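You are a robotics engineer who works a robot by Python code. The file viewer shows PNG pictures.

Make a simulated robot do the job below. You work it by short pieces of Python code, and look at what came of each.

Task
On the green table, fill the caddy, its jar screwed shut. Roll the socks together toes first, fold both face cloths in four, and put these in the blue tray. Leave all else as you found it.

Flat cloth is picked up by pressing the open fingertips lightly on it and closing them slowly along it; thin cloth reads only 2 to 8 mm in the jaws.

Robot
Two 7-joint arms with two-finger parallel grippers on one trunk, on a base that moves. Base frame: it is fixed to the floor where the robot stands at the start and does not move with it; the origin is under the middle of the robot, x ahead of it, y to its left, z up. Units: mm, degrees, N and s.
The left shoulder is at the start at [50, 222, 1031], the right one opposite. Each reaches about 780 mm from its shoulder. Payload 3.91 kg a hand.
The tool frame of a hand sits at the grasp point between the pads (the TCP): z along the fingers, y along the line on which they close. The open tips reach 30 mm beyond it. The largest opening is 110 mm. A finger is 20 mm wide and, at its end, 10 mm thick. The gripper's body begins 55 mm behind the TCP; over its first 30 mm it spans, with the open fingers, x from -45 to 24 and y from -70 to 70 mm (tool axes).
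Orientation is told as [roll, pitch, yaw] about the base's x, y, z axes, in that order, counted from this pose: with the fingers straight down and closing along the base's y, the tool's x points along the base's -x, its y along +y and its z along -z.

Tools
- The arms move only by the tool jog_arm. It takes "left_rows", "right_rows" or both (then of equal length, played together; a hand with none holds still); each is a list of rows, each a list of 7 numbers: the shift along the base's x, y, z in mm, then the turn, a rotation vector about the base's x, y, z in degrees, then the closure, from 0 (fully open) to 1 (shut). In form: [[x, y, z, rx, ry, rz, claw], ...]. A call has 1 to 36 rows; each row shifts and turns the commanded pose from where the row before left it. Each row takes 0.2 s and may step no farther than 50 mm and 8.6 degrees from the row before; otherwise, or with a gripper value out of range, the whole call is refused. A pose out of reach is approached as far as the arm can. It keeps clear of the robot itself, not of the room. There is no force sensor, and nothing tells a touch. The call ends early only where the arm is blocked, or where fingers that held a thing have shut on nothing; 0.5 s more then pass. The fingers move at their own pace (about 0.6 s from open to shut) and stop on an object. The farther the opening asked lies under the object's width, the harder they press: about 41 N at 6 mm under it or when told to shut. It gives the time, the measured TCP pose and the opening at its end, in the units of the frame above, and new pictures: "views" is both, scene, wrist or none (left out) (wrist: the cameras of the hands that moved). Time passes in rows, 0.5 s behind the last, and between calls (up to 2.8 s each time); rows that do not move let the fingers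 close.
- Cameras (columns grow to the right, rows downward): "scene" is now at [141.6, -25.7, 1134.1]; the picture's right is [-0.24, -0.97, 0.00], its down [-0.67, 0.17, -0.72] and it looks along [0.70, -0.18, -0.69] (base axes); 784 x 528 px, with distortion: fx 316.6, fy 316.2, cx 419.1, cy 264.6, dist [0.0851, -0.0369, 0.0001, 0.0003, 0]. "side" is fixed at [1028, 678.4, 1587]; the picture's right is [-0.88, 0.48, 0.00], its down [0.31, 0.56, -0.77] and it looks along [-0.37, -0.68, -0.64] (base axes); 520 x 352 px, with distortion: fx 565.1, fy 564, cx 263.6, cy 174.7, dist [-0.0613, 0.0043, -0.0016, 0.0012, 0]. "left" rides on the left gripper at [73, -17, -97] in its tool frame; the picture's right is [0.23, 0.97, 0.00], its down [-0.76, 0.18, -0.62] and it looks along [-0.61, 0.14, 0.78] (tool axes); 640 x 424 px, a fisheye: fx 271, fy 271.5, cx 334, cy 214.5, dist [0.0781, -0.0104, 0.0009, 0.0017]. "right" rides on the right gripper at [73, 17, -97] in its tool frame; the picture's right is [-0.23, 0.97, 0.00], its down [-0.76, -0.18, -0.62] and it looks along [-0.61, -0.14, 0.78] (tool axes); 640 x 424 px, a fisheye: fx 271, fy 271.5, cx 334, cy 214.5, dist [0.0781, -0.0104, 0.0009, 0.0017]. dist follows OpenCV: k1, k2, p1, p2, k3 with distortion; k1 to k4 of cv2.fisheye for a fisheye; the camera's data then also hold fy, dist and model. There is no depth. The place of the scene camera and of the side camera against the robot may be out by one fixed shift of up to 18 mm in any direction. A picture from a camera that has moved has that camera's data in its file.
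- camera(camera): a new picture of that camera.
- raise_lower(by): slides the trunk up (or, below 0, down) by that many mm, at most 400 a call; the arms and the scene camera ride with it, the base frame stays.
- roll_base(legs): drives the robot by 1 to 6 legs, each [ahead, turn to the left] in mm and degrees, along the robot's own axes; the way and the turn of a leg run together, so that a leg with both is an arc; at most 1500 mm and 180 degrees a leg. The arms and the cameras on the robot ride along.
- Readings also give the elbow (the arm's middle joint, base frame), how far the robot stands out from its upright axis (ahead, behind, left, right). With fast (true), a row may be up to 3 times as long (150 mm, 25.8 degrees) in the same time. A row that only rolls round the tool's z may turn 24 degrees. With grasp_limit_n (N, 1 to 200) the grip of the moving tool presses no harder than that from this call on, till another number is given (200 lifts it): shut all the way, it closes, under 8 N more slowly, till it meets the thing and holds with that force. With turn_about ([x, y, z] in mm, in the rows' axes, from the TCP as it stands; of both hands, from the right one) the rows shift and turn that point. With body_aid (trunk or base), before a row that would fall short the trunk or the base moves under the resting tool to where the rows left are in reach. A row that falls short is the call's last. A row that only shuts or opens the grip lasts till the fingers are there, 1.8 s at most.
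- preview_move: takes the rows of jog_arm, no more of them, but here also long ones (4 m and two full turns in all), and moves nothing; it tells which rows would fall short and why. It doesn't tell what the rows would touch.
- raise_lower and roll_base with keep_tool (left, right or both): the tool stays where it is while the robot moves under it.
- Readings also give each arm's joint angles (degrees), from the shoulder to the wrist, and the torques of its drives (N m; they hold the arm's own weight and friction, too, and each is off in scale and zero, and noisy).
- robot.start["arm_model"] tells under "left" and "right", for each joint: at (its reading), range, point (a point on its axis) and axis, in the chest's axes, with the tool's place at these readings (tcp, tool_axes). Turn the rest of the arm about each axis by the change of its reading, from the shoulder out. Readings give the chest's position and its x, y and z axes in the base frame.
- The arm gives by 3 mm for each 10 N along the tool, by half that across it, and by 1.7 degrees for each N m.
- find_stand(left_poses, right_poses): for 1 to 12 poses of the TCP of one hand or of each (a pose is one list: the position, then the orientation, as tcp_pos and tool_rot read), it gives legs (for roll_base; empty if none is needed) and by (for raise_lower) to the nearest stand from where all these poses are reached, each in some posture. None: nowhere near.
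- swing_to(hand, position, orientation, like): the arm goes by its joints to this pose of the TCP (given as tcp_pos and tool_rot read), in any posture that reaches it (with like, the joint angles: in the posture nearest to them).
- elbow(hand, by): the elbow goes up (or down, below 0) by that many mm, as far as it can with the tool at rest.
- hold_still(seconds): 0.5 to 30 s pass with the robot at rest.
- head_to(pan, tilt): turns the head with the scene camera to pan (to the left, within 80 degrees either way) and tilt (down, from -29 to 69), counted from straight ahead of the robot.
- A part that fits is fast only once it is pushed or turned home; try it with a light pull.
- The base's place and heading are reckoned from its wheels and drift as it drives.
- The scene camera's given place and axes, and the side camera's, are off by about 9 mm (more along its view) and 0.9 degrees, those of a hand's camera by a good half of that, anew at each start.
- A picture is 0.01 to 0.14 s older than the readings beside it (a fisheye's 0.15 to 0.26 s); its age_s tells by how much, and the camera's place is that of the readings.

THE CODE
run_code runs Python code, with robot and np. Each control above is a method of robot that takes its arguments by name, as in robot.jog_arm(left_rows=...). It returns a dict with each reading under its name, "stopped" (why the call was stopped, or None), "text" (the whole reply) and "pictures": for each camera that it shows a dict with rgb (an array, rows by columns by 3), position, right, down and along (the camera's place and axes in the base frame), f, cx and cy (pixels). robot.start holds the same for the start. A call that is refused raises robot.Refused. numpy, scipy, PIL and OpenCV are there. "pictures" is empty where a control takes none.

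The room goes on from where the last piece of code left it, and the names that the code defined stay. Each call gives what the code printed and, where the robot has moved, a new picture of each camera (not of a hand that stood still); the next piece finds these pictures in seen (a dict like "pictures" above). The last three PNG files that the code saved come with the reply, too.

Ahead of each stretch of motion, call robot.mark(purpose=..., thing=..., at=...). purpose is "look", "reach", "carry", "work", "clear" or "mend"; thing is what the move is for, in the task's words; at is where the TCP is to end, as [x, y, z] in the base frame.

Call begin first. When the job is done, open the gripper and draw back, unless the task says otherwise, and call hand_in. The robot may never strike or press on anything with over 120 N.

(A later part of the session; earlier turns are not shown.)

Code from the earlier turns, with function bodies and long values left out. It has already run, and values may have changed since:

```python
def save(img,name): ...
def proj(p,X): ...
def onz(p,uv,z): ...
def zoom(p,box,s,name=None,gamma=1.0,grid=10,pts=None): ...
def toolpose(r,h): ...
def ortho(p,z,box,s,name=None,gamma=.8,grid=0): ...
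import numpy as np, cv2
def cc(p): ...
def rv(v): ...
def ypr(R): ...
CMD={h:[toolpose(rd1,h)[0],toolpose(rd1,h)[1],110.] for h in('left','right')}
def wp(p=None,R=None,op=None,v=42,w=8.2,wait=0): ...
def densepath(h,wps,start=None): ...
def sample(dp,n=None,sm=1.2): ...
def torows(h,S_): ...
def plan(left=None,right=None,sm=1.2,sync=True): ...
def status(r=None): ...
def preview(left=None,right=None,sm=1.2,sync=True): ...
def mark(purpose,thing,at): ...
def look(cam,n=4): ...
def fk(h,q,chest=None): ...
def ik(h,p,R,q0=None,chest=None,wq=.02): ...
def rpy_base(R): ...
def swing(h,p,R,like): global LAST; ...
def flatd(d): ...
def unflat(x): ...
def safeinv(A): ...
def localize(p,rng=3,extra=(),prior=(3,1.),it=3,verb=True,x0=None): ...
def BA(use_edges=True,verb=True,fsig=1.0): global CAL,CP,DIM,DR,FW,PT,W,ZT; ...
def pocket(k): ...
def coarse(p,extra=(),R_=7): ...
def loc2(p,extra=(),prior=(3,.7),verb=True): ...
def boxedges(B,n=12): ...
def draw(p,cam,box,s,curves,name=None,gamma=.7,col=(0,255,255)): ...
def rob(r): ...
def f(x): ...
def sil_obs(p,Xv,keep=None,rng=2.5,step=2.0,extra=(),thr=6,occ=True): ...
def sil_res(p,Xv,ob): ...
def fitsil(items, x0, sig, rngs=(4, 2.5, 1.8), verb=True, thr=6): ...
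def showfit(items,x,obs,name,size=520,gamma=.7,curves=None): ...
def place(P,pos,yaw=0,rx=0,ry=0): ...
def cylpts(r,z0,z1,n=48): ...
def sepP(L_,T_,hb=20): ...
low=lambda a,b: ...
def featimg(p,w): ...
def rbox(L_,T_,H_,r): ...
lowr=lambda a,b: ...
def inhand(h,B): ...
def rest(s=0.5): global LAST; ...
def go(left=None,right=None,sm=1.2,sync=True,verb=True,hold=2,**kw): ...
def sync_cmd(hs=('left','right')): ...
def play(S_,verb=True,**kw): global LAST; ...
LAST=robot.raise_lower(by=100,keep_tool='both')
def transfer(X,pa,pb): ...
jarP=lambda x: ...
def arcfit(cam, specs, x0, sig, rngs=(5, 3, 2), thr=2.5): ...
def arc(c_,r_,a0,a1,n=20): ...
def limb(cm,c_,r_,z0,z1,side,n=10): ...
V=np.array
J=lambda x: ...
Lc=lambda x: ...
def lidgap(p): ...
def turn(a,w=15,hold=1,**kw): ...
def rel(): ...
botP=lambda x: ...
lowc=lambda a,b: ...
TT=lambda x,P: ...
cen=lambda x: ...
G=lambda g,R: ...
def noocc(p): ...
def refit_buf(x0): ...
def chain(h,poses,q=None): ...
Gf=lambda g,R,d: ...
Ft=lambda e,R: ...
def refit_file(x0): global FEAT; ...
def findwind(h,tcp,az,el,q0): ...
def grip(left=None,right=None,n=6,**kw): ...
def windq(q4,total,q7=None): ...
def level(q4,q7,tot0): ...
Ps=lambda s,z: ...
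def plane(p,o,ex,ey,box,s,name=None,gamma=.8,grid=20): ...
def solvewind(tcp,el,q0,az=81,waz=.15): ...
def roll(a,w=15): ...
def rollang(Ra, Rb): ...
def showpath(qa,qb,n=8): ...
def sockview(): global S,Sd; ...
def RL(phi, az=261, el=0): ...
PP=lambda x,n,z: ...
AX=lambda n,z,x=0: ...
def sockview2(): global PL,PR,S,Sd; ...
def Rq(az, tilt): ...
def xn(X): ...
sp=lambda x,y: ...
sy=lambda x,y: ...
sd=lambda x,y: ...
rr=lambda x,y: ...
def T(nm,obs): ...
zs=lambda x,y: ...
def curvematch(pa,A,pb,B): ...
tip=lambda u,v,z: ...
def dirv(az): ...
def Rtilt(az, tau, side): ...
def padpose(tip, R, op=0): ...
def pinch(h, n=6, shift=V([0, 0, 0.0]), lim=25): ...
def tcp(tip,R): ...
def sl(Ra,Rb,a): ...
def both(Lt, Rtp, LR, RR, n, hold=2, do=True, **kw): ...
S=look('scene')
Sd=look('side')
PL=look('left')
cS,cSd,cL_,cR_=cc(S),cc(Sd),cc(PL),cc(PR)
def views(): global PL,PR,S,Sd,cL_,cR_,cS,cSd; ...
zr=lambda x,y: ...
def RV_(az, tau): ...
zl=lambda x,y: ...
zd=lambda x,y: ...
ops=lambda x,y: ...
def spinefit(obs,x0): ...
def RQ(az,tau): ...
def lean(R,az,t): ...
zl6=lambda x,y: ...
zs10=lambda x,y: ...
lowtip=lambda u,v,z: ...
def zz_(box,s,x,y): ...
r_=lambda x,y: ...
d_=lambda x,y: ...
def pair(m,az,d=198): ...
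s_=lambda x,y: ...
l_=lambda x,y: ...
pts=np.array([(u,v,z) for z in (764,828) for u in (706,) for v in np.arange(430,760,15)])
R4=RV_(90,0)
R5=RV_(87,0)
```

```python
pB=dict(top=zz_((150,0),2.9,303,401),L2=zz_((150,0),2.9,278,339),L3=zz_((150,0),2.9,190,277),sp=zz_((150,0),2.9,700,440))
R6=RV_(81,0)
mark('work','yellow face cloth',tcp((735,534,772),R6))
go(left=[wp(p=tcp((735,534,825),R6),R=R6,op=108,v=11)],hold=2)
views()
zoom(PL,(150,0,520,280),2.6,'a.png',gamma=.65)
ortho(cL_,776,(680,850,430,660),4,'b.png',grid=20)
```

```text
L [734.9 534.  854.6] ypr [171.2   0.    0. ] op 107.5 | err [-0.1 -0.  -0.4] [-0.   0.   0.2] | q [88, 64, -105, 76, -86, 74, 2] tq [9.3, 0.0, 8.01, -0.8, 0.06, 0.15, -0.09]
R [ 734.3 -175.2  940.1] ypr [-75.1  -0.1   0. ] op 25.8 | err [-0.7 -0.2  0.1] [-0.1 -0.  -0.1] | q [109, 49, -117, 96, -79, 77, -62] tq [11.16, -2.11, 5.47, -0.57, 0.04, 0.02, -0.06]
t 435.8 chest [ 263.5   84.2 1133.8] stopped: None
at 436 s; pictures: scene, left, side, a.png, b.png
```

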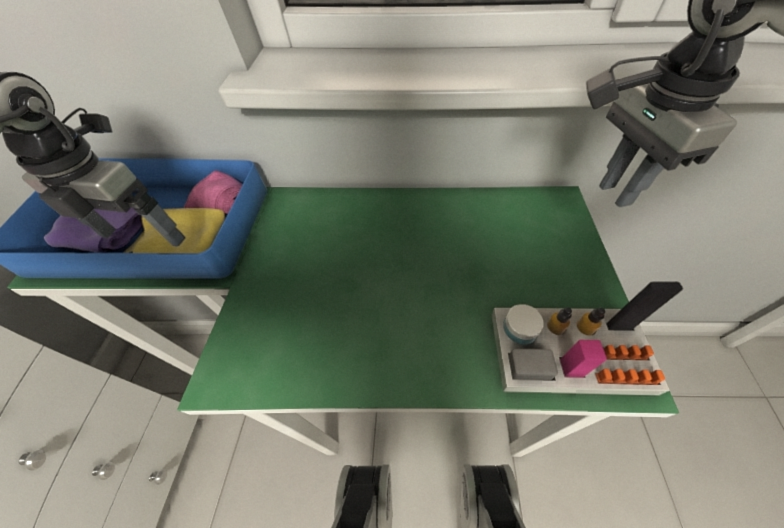

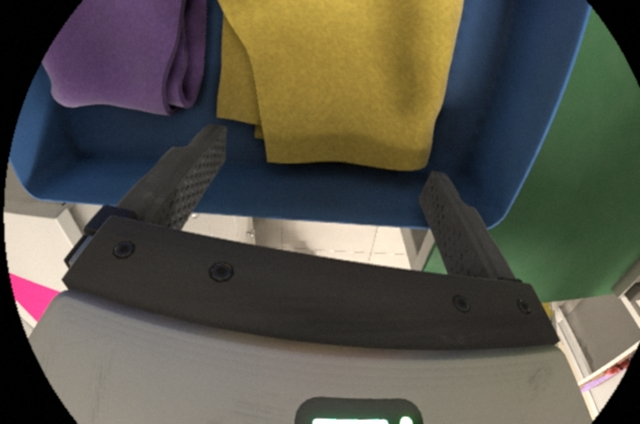

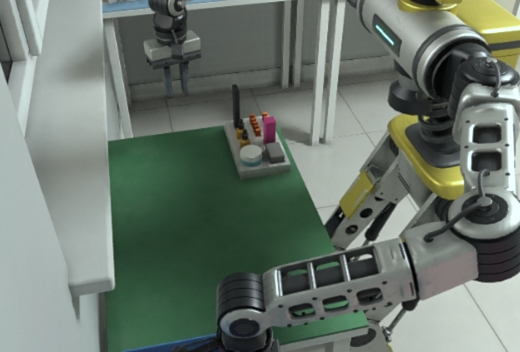

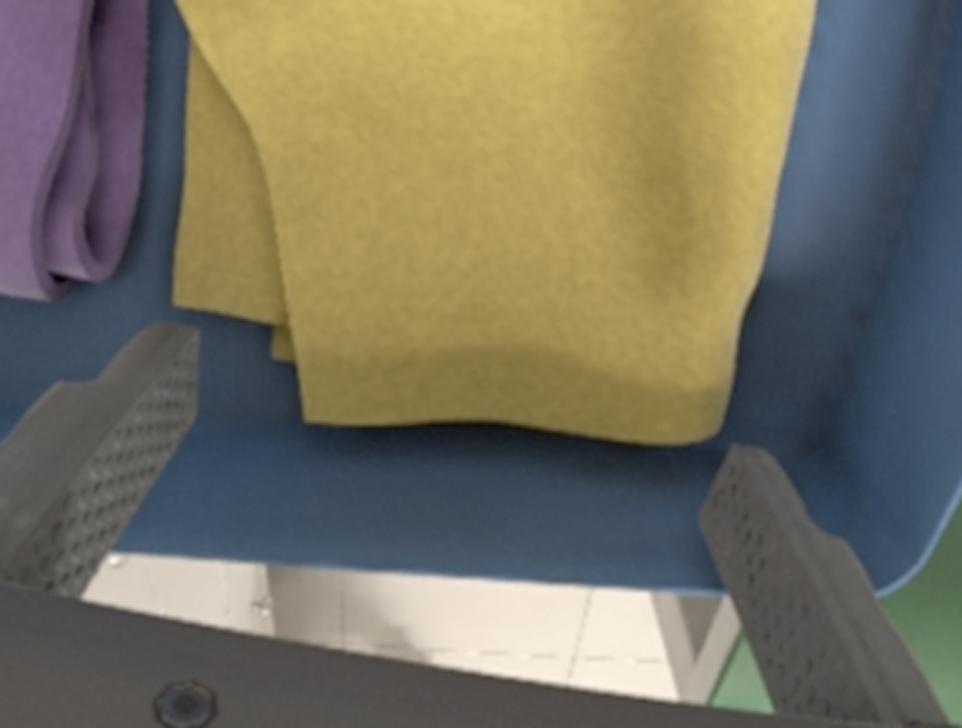

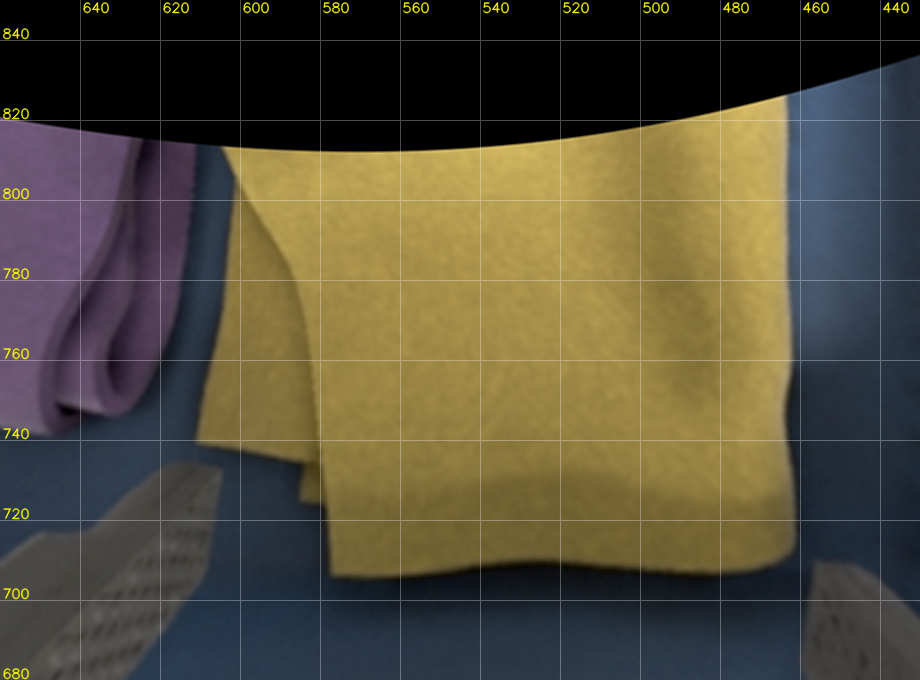

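```python
R7=RV_(30,-6)
chain('left',[(tcp((744,587.5,z),R7),R7) for z in (800,771)])
mark('work','yellow face cloth',tcp((744,587.5,772),R7))
CMD['left'][2]=42.
Ra=RV_(68,-2);Rb=RV_(42,-5)
go(left=[wp(p=tcp((750,550,826),Ra),R=Ra,w=4.5),wp(p=tcp((750,578,815),Rb),R=Rb,w=7.5),wp(p=tcp((745,587.5,795),R7),R=R7,w=6,v=12)],hold=2)
views()
zoom(PL,(200,40,480,260),3.4,'a.png',gamma=.65)
Ra_=CMD['left'][1];c_=V([744,587.5,772.])
fp=[c_+s*(21+t)*dirv(30)+w*dirv(120) for s in(-1,1) for t in (0,5,10) for w in(-10,-5,0,5,10)]
im=ortho(cL_,773,(690,810,530,650),7,None,grid=10)
for p in fp: cv2.circle(im,(int((650-p[1])*7),int((810-p[0])*7)),3,(255,0,0),-1)
save(im,'b.png')
```

```text
[747. 589. 830.] [  81.   56. -101.   49.  -79.   78.  -68.] 0.0 elbow [ 493.  542. 1102.] wrist [ 764.  599. 1019.]
[747. 589. 801.] [  77.   53. -101.   45.  -78.   75.  -70.] 0.0 elbow [ 500.  534. 1087.] wrist [764. 599. 990.]
L [747.8 588.9 824.6] ypr [120.    0.1   6. ] op 43.7 | err [ 0.1 -0.2 -0.2] [-0.1 -0.1  0. ] | q [80, 55, -101, 48, -79, 78, -69] tq [10.33, 1.9, 5.74, -1.42, 0.01, 0.27, -0.13]
R [ 734.3 -175.1  940.2] ypr [-75.1  -0.1   0. ] op 25.8 | err [-0.7 -0.1  0.2] [-0.1 -0.  -0.1] | q [109, 49, -117, 96, -79, 77, -62] tq [10.99, -1.71, 5.42, -0.49, 0.05, 0.03, -0.07]
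t 438.5 chest [ 263.5   84.2 1133.8] stopped: None
at 439 s; pictures: scene, left, side, a.png, b.png
```

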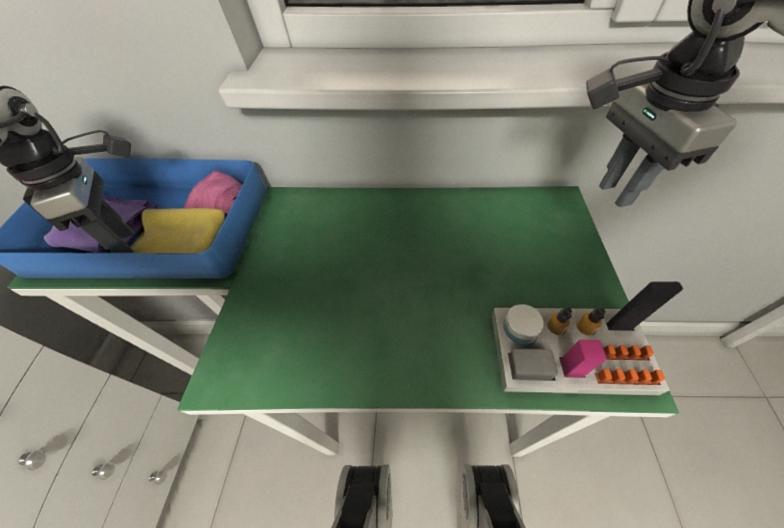

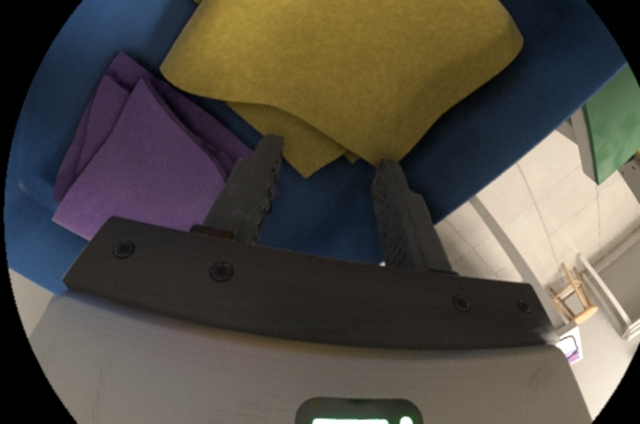

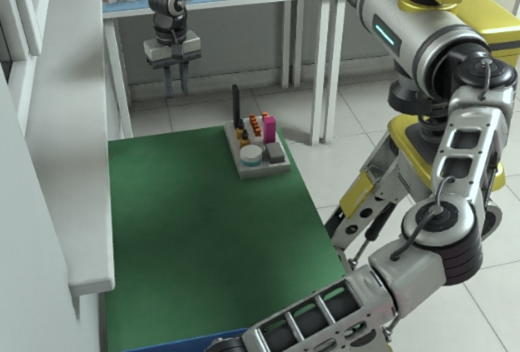

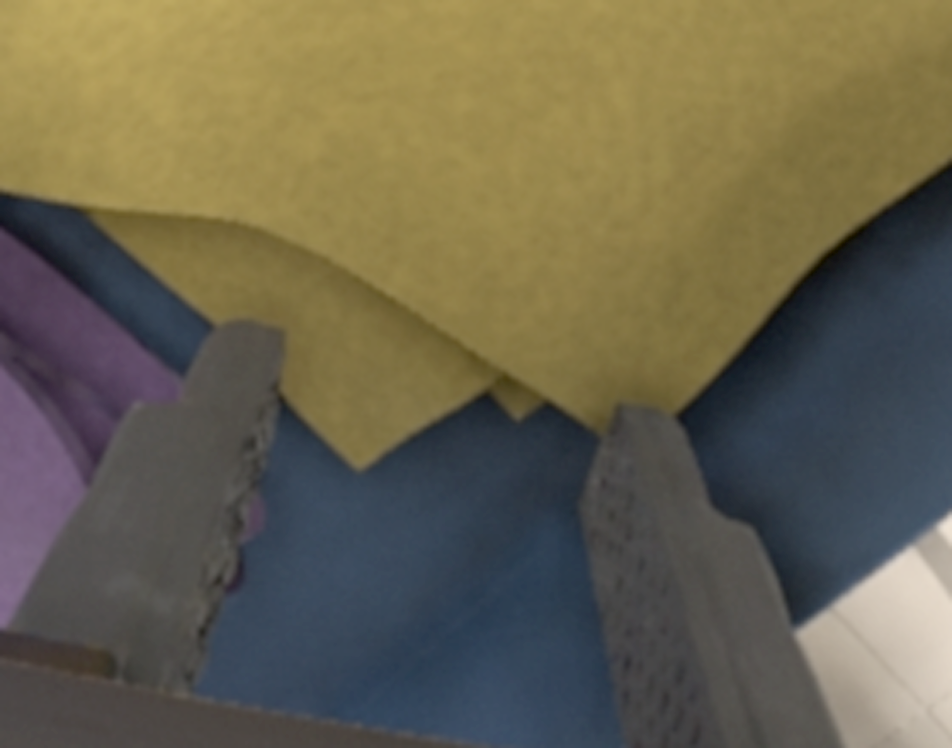

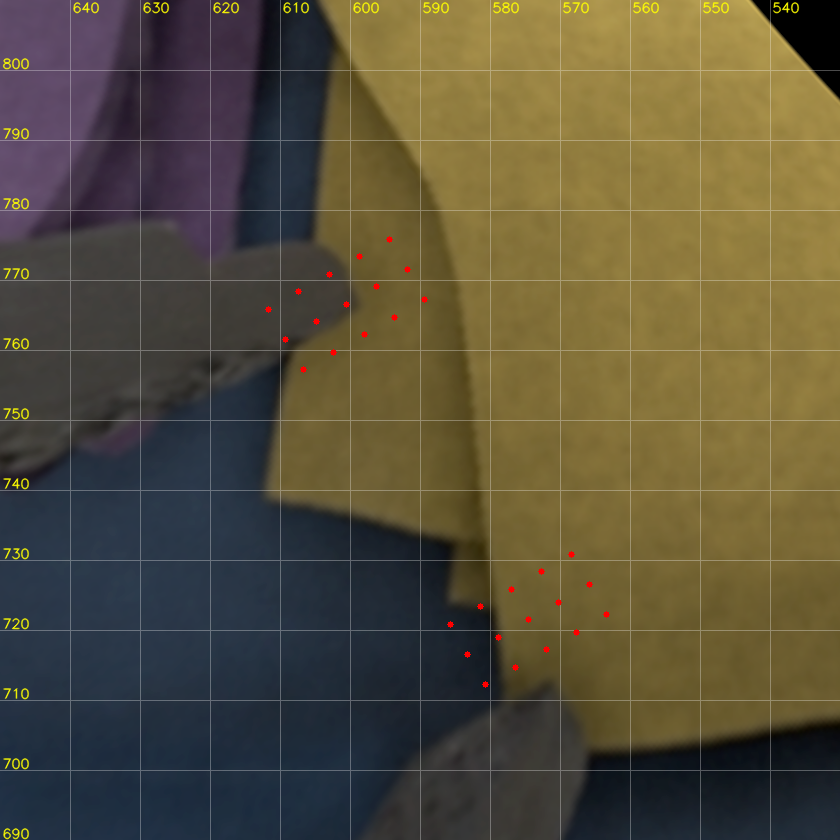

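```python
go(left=[wp(p=tcp((743.8,587.5,778),R7),v=9),wp(p=tcp((743.8,587.5,770.8),R7),v=4)],sm=.6,hold=1)
e=toolpose(LAST,'left')[0]-CMD['left'][0]
if 0.8<e[2]<5.5:
    seq=[]
    for op,tl in ((38,6.5),(33,7.2),(28,8),(24,8.8),(20,9.6),(20,9.6)):
        R_=RV_(30,-tl);seq.append((tcp((743.8,587.5,770.8),R_),R_,op))
    play({'left':seq},views='none')
views()
zoom(PL,(200,40,480,260),3.4,'a.png',gamma=.65)
ortho(cL_,773,(690,810,530,650),7,'b.png',grid=10)
```

```text
L [746.3 588.7 801.7] ypr [120.    0.1   6.1] op 40.7 | err [-0.2 -0.4  1.1] [-0.1  0.  -0. ] | q [77, 54, -101, 45, -78, 75, -70] tq [9.38, 1.76, 5.1, -1.46, 0.13, 0.05, -0.07]
R [ 734.2 -175.2  940.3] ypr [-75.1  -0.1   0. ] op 25.8 | err [-0.8 -0.2  0.3] [-0.1 -0.  -0.1] | q [109, 49, -117, 96, -79, 77, -62] tq [10.89, -1.58, 5.42, -0.54, 0.04, 0.03, -0.07]
t 439.9 chest [ 263.3   84.2 1133.9] stopped: None
L [747.5 589.3 801.3] ypr [120.    0.    9.5] op 18.6 | err [-0.6 -0.7  0.9] [ 0.1 -0.1  0. ] | q [76, 49, -100, 36, -76, 80, -75] tq [10.36, 3.04, 4.29, -0.83, 0.04, 0.12, 0.01]
R [ 734.3 -175.2  940.2] ypr [-75.1  -0.1   0. ] op 25.8 | err [-0.7 -0.2  0.2] [-0.1 -0.  -0.1] | q [109, 49, -117, 96, -79, 77, -62] tq [10.99, -1.67, 5.48, -0.57, 0.06, 0.0, -0.08]
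t 441.2 chest [ 263.5   84.1 1133.8] stopped: None
at 441 s; pictures: scene, left, side, a.png, b.png
```

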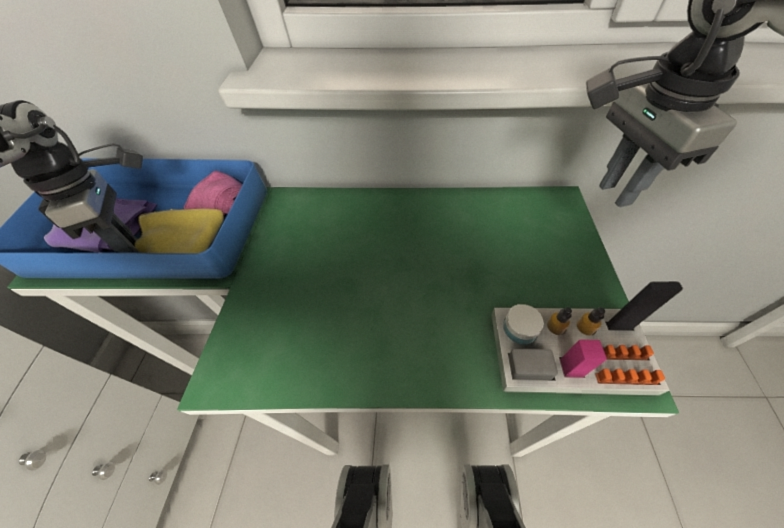

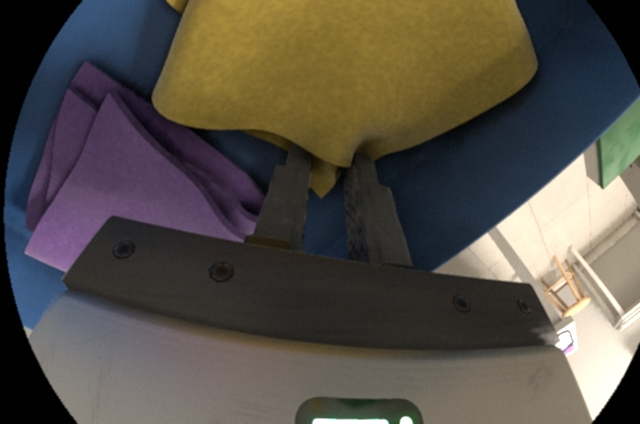

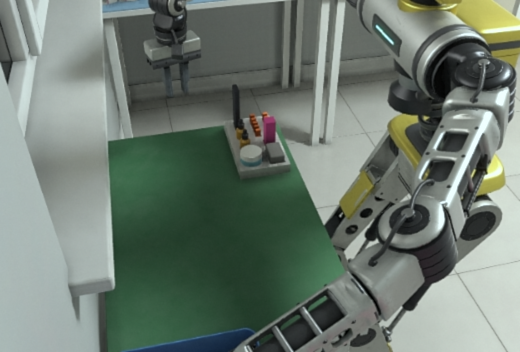

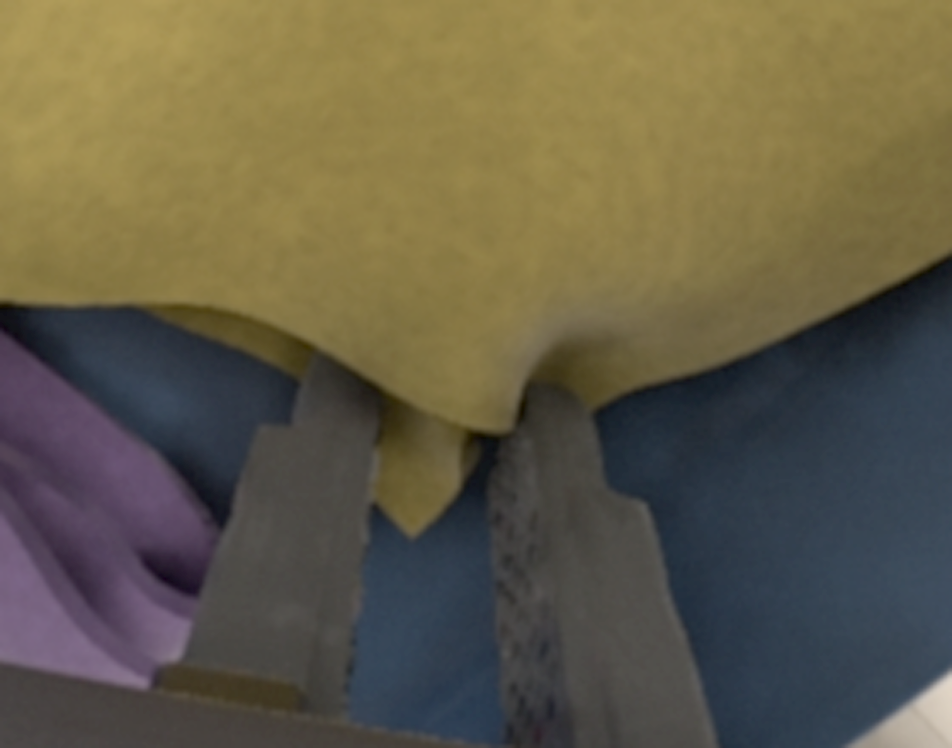

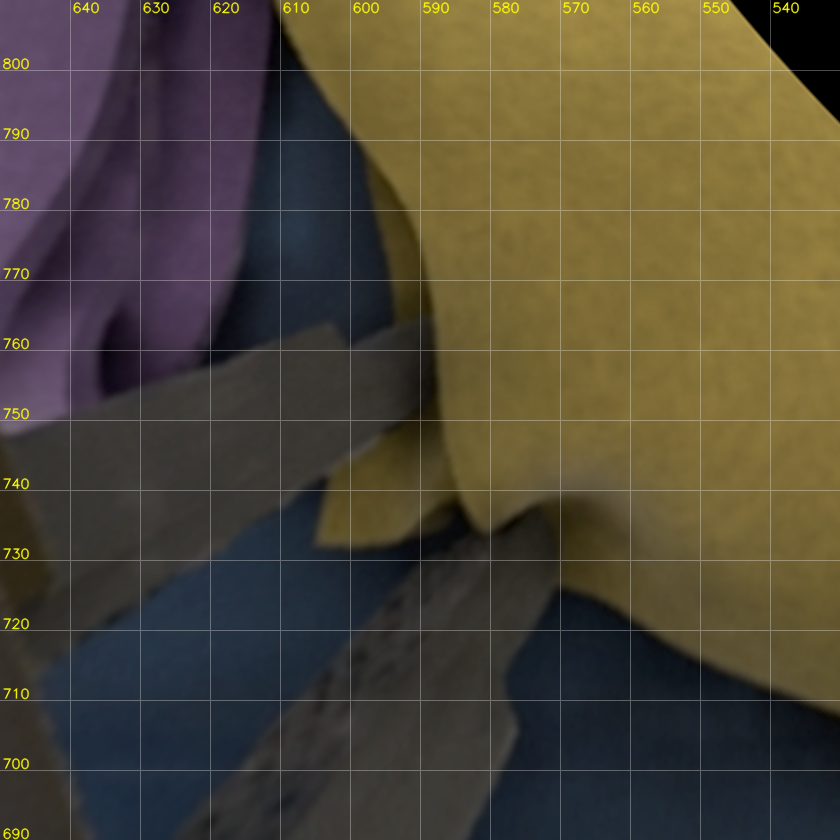

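```python
R_=CMD['left'][1];R8=RV_(45,0)
mark('clear','yellow face cloth',tcp((738,560,870),R8))
go(left=[wp(p=tcp((744.5,588.5,782),R_),op=23,v=6),wp(p=tcp((746,588,815),R_),v=16,op=30),wp(p=tcp((738,560,870),R8),R=R8,v=28,op=45)],sm=.8,hold=3)
views()
zoom(PL,(170,0,500,230),2.9,'a.png',gamma=.65)
ortho(cL_,776,(680,860,430,660),4,'b.png',grid=20)
zoom(S,(20,130,280,290),3.6,'c.png',gamma=.8)
```

```text
L [737.9 559.7 900.2] ypr [134.9   0.   -0.2] op 44.5 | err [-0.1 -0.3  0.2] [ 0.1 -0.1 -0.1] | q [94, 66, -104, 72, -86, 80, -39] tq [9.1, -0.98, 8.11, -1.11, 0.09, 0.12, -0.12]
R [ 734.4 -175.1  940.2] ypr [-75.1  -0.1   0. ] op 25.8 | err [-0.6 -0.1  0.2] [-0.1 -0.  -0.1] | q [109, 49, -117, 96, -79, 77, -62] tq [11.07, -1.07, 5.43, -0.42, 0.03, 0.01, -0.07]
t 443.5 chest [ 263.5   84.2 1132.9] stopped: None
at 444 s; pictures: scene, left, side, a.png, b.png, c.png
```

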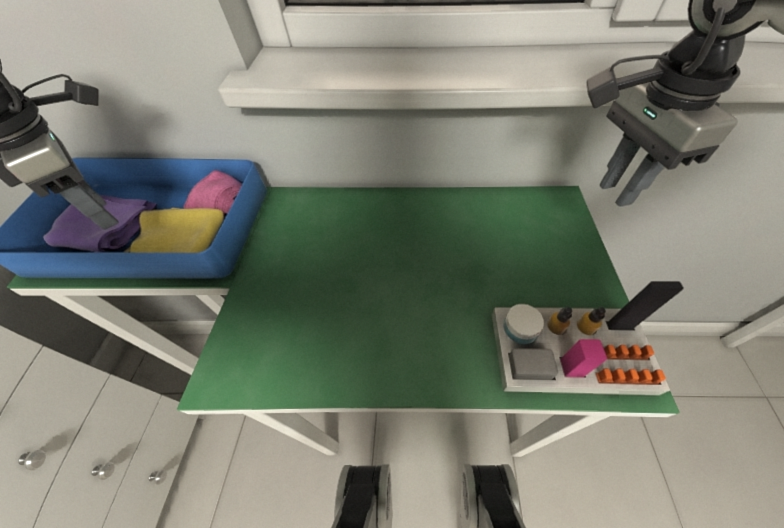

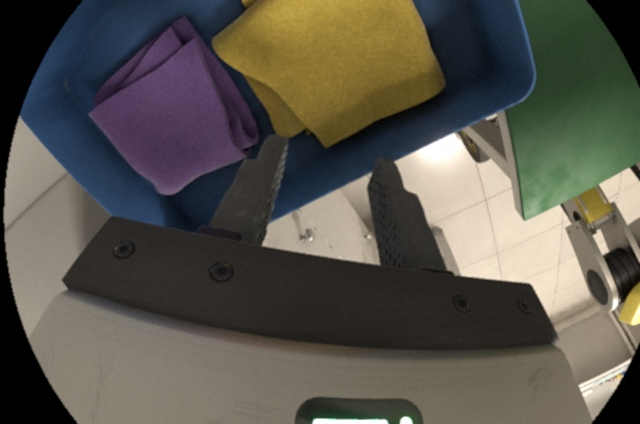

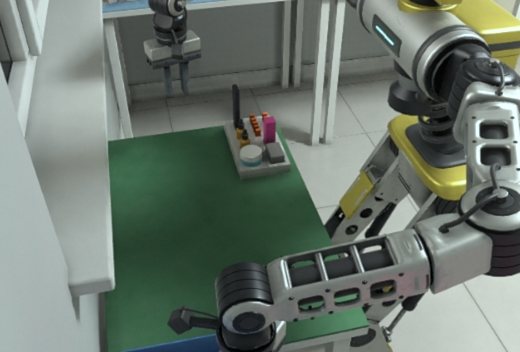

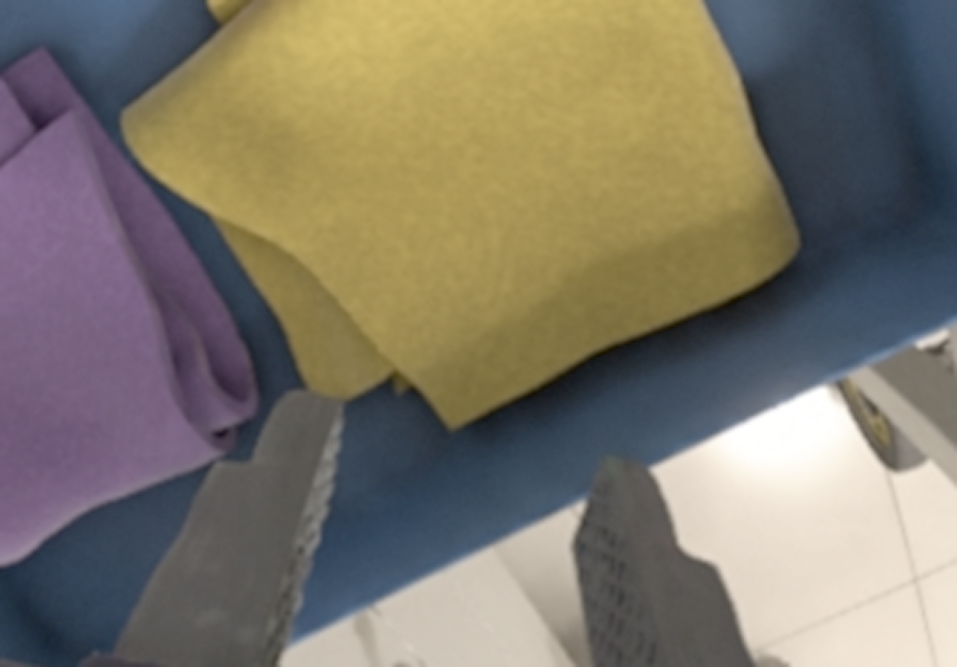

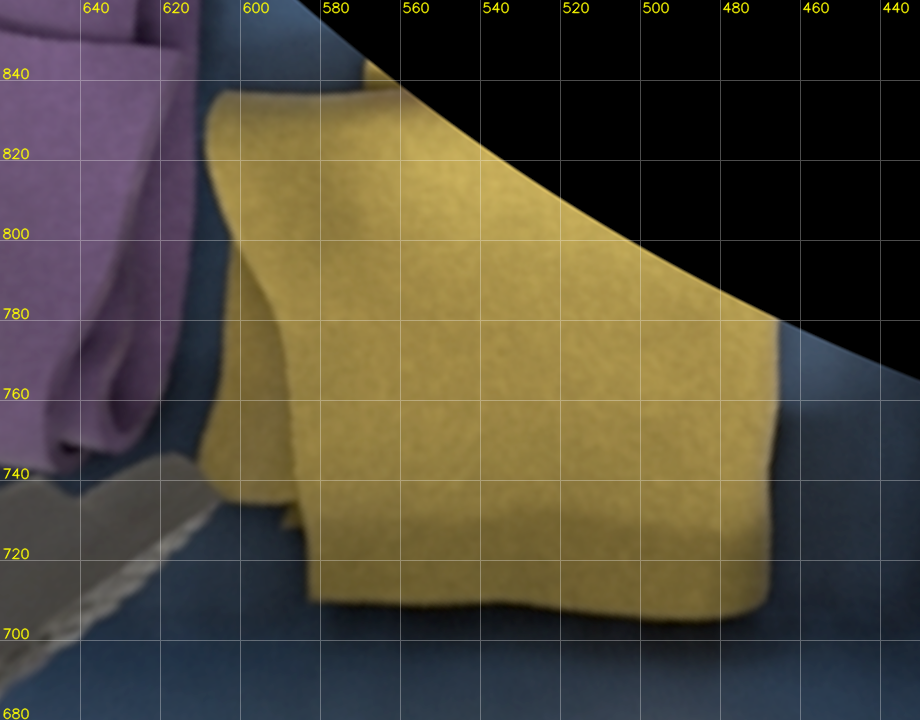

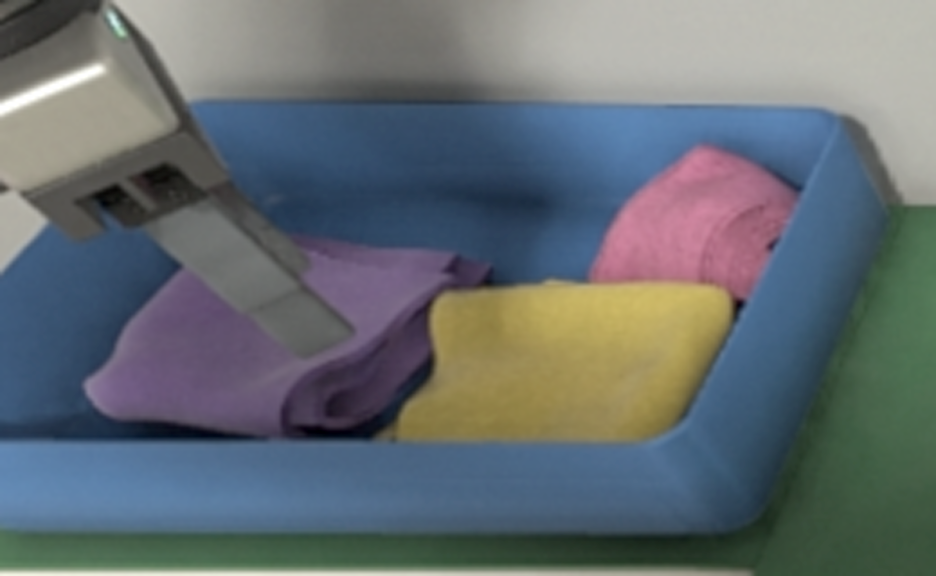

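```python
Lw=[wp(p=V([650,520,990]),op=108,v=32)]
Rw=[wp(p=V([715,-195,985]),op=70,v=26),wp(p=V([660,-250,1015]),op=108,v=32)]
r=preview(Lw,Rw);print(r['text'])
if 'every row' in r['text']:
    mark('clear','face cloths and socks in the blue tray',(650,520,990))
    go(Lw,Rw,hold=2)
views()
zoom(S,(0,140,290,295),3.3,'a.png',gamma=.8)
zoom(S,(480,265,700,410),4.3,'b.png',gamma=.8)
zoom(Sd,(205,75,310,190),8,'c.png',gamma=.8)
```

```text
6 rows: every row is in reach
every row is in reach
L [650.1 520.4 990.6] ypr [134.9   0.3  -0.1] op 107.5 | err [0.1 0.4 0.6] [-0.1 -0.3 -0.1] | q [105, 82, -97, 102, -86, 96, -25] tq [5.94, -3.16, 8.11, -0.65, 0.13, 0.08, -0.14]
R [ 659.6 -250.4 1015.4] ypr [-75.   0.   0.] op 108.3 | err [-0.4 -0.4  0.4] [0. 0. 0.] | q [124, 70, -116, 110, -77, 92, -67] tq [7.04, -4.78, 5.37, -0.79, 0.06, 0.04, -0.03]
t 445.2 chest [ 263.5   84.3 1132.3] stopped: None
at 445 s; pictures: scene, right, left, side, a.png, b.png, c.png
```

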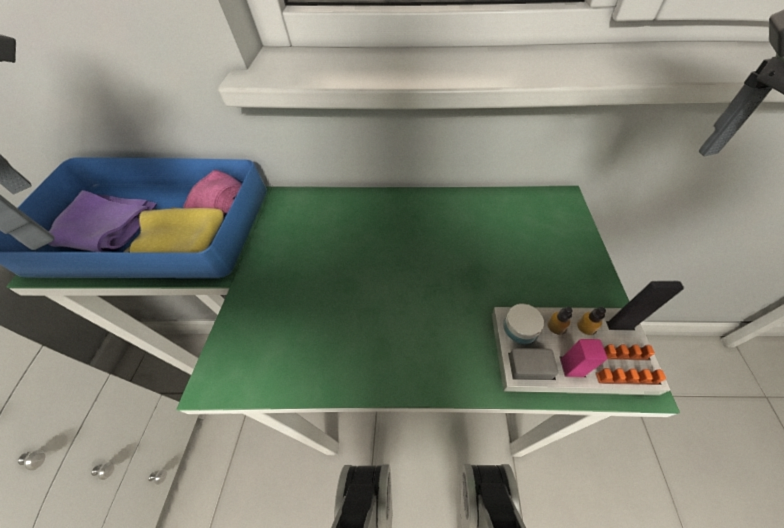

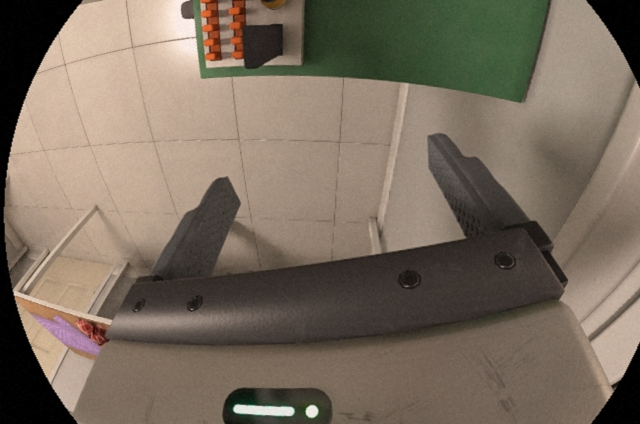

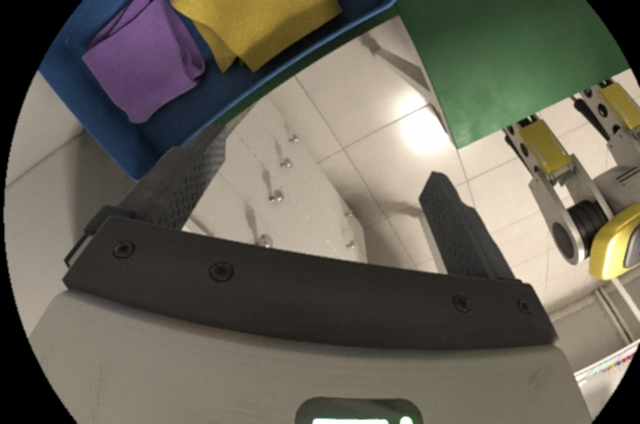

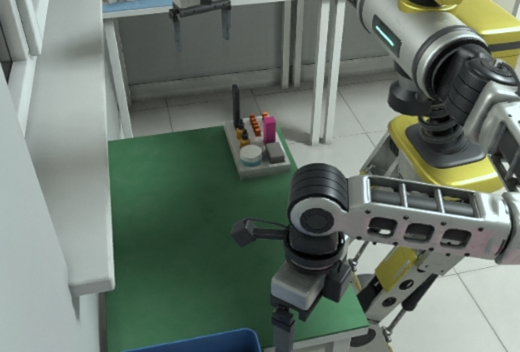

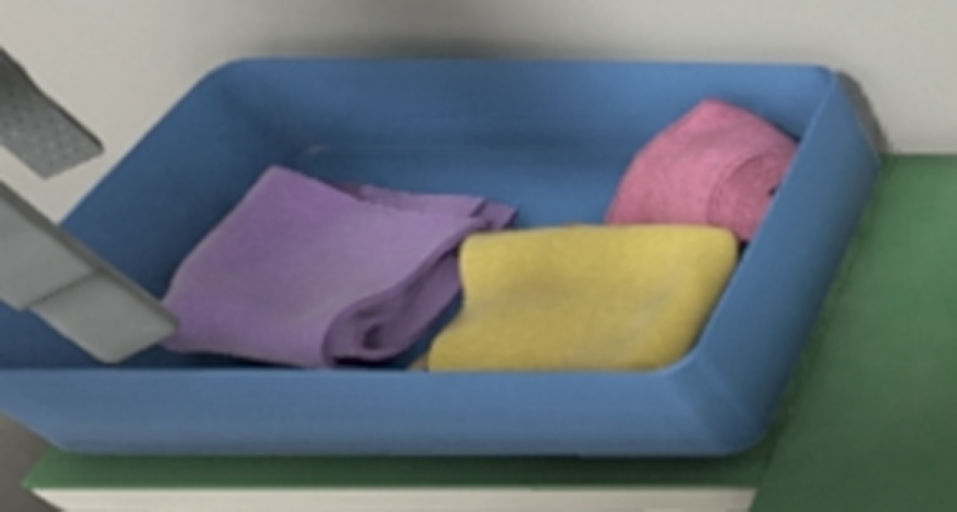

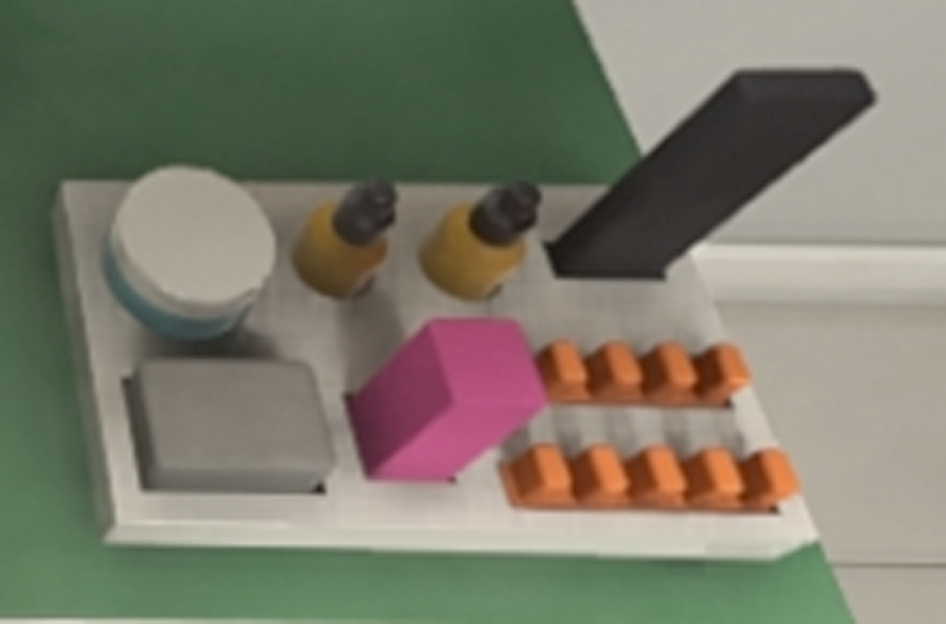

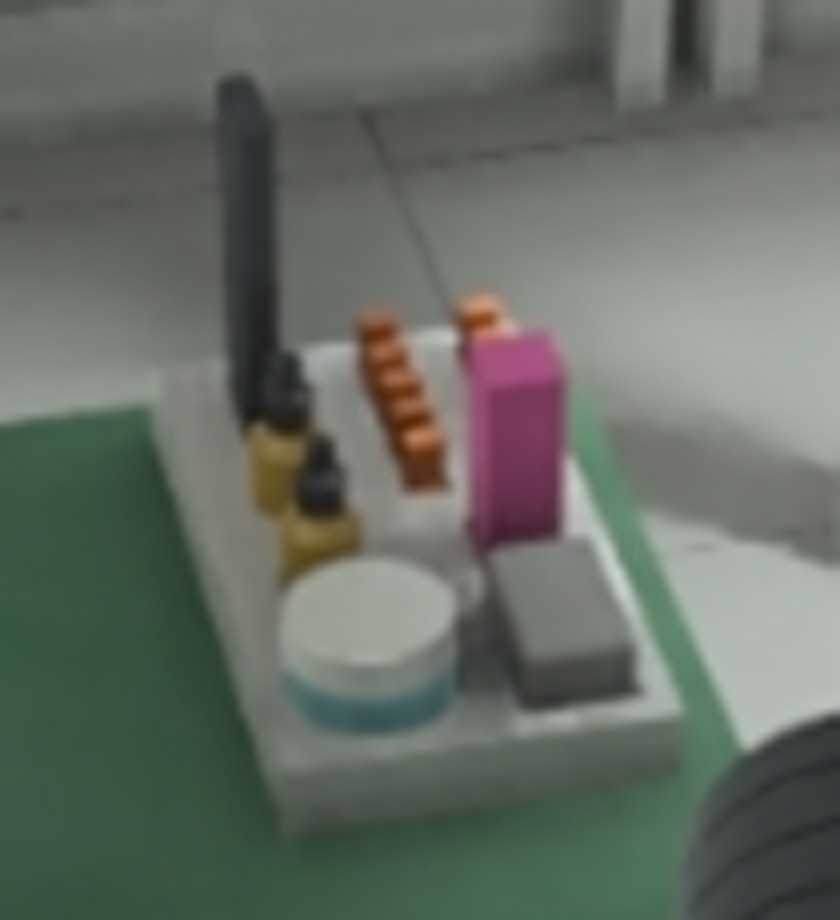

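Request:
hand_in()

```text
Handed in.
```

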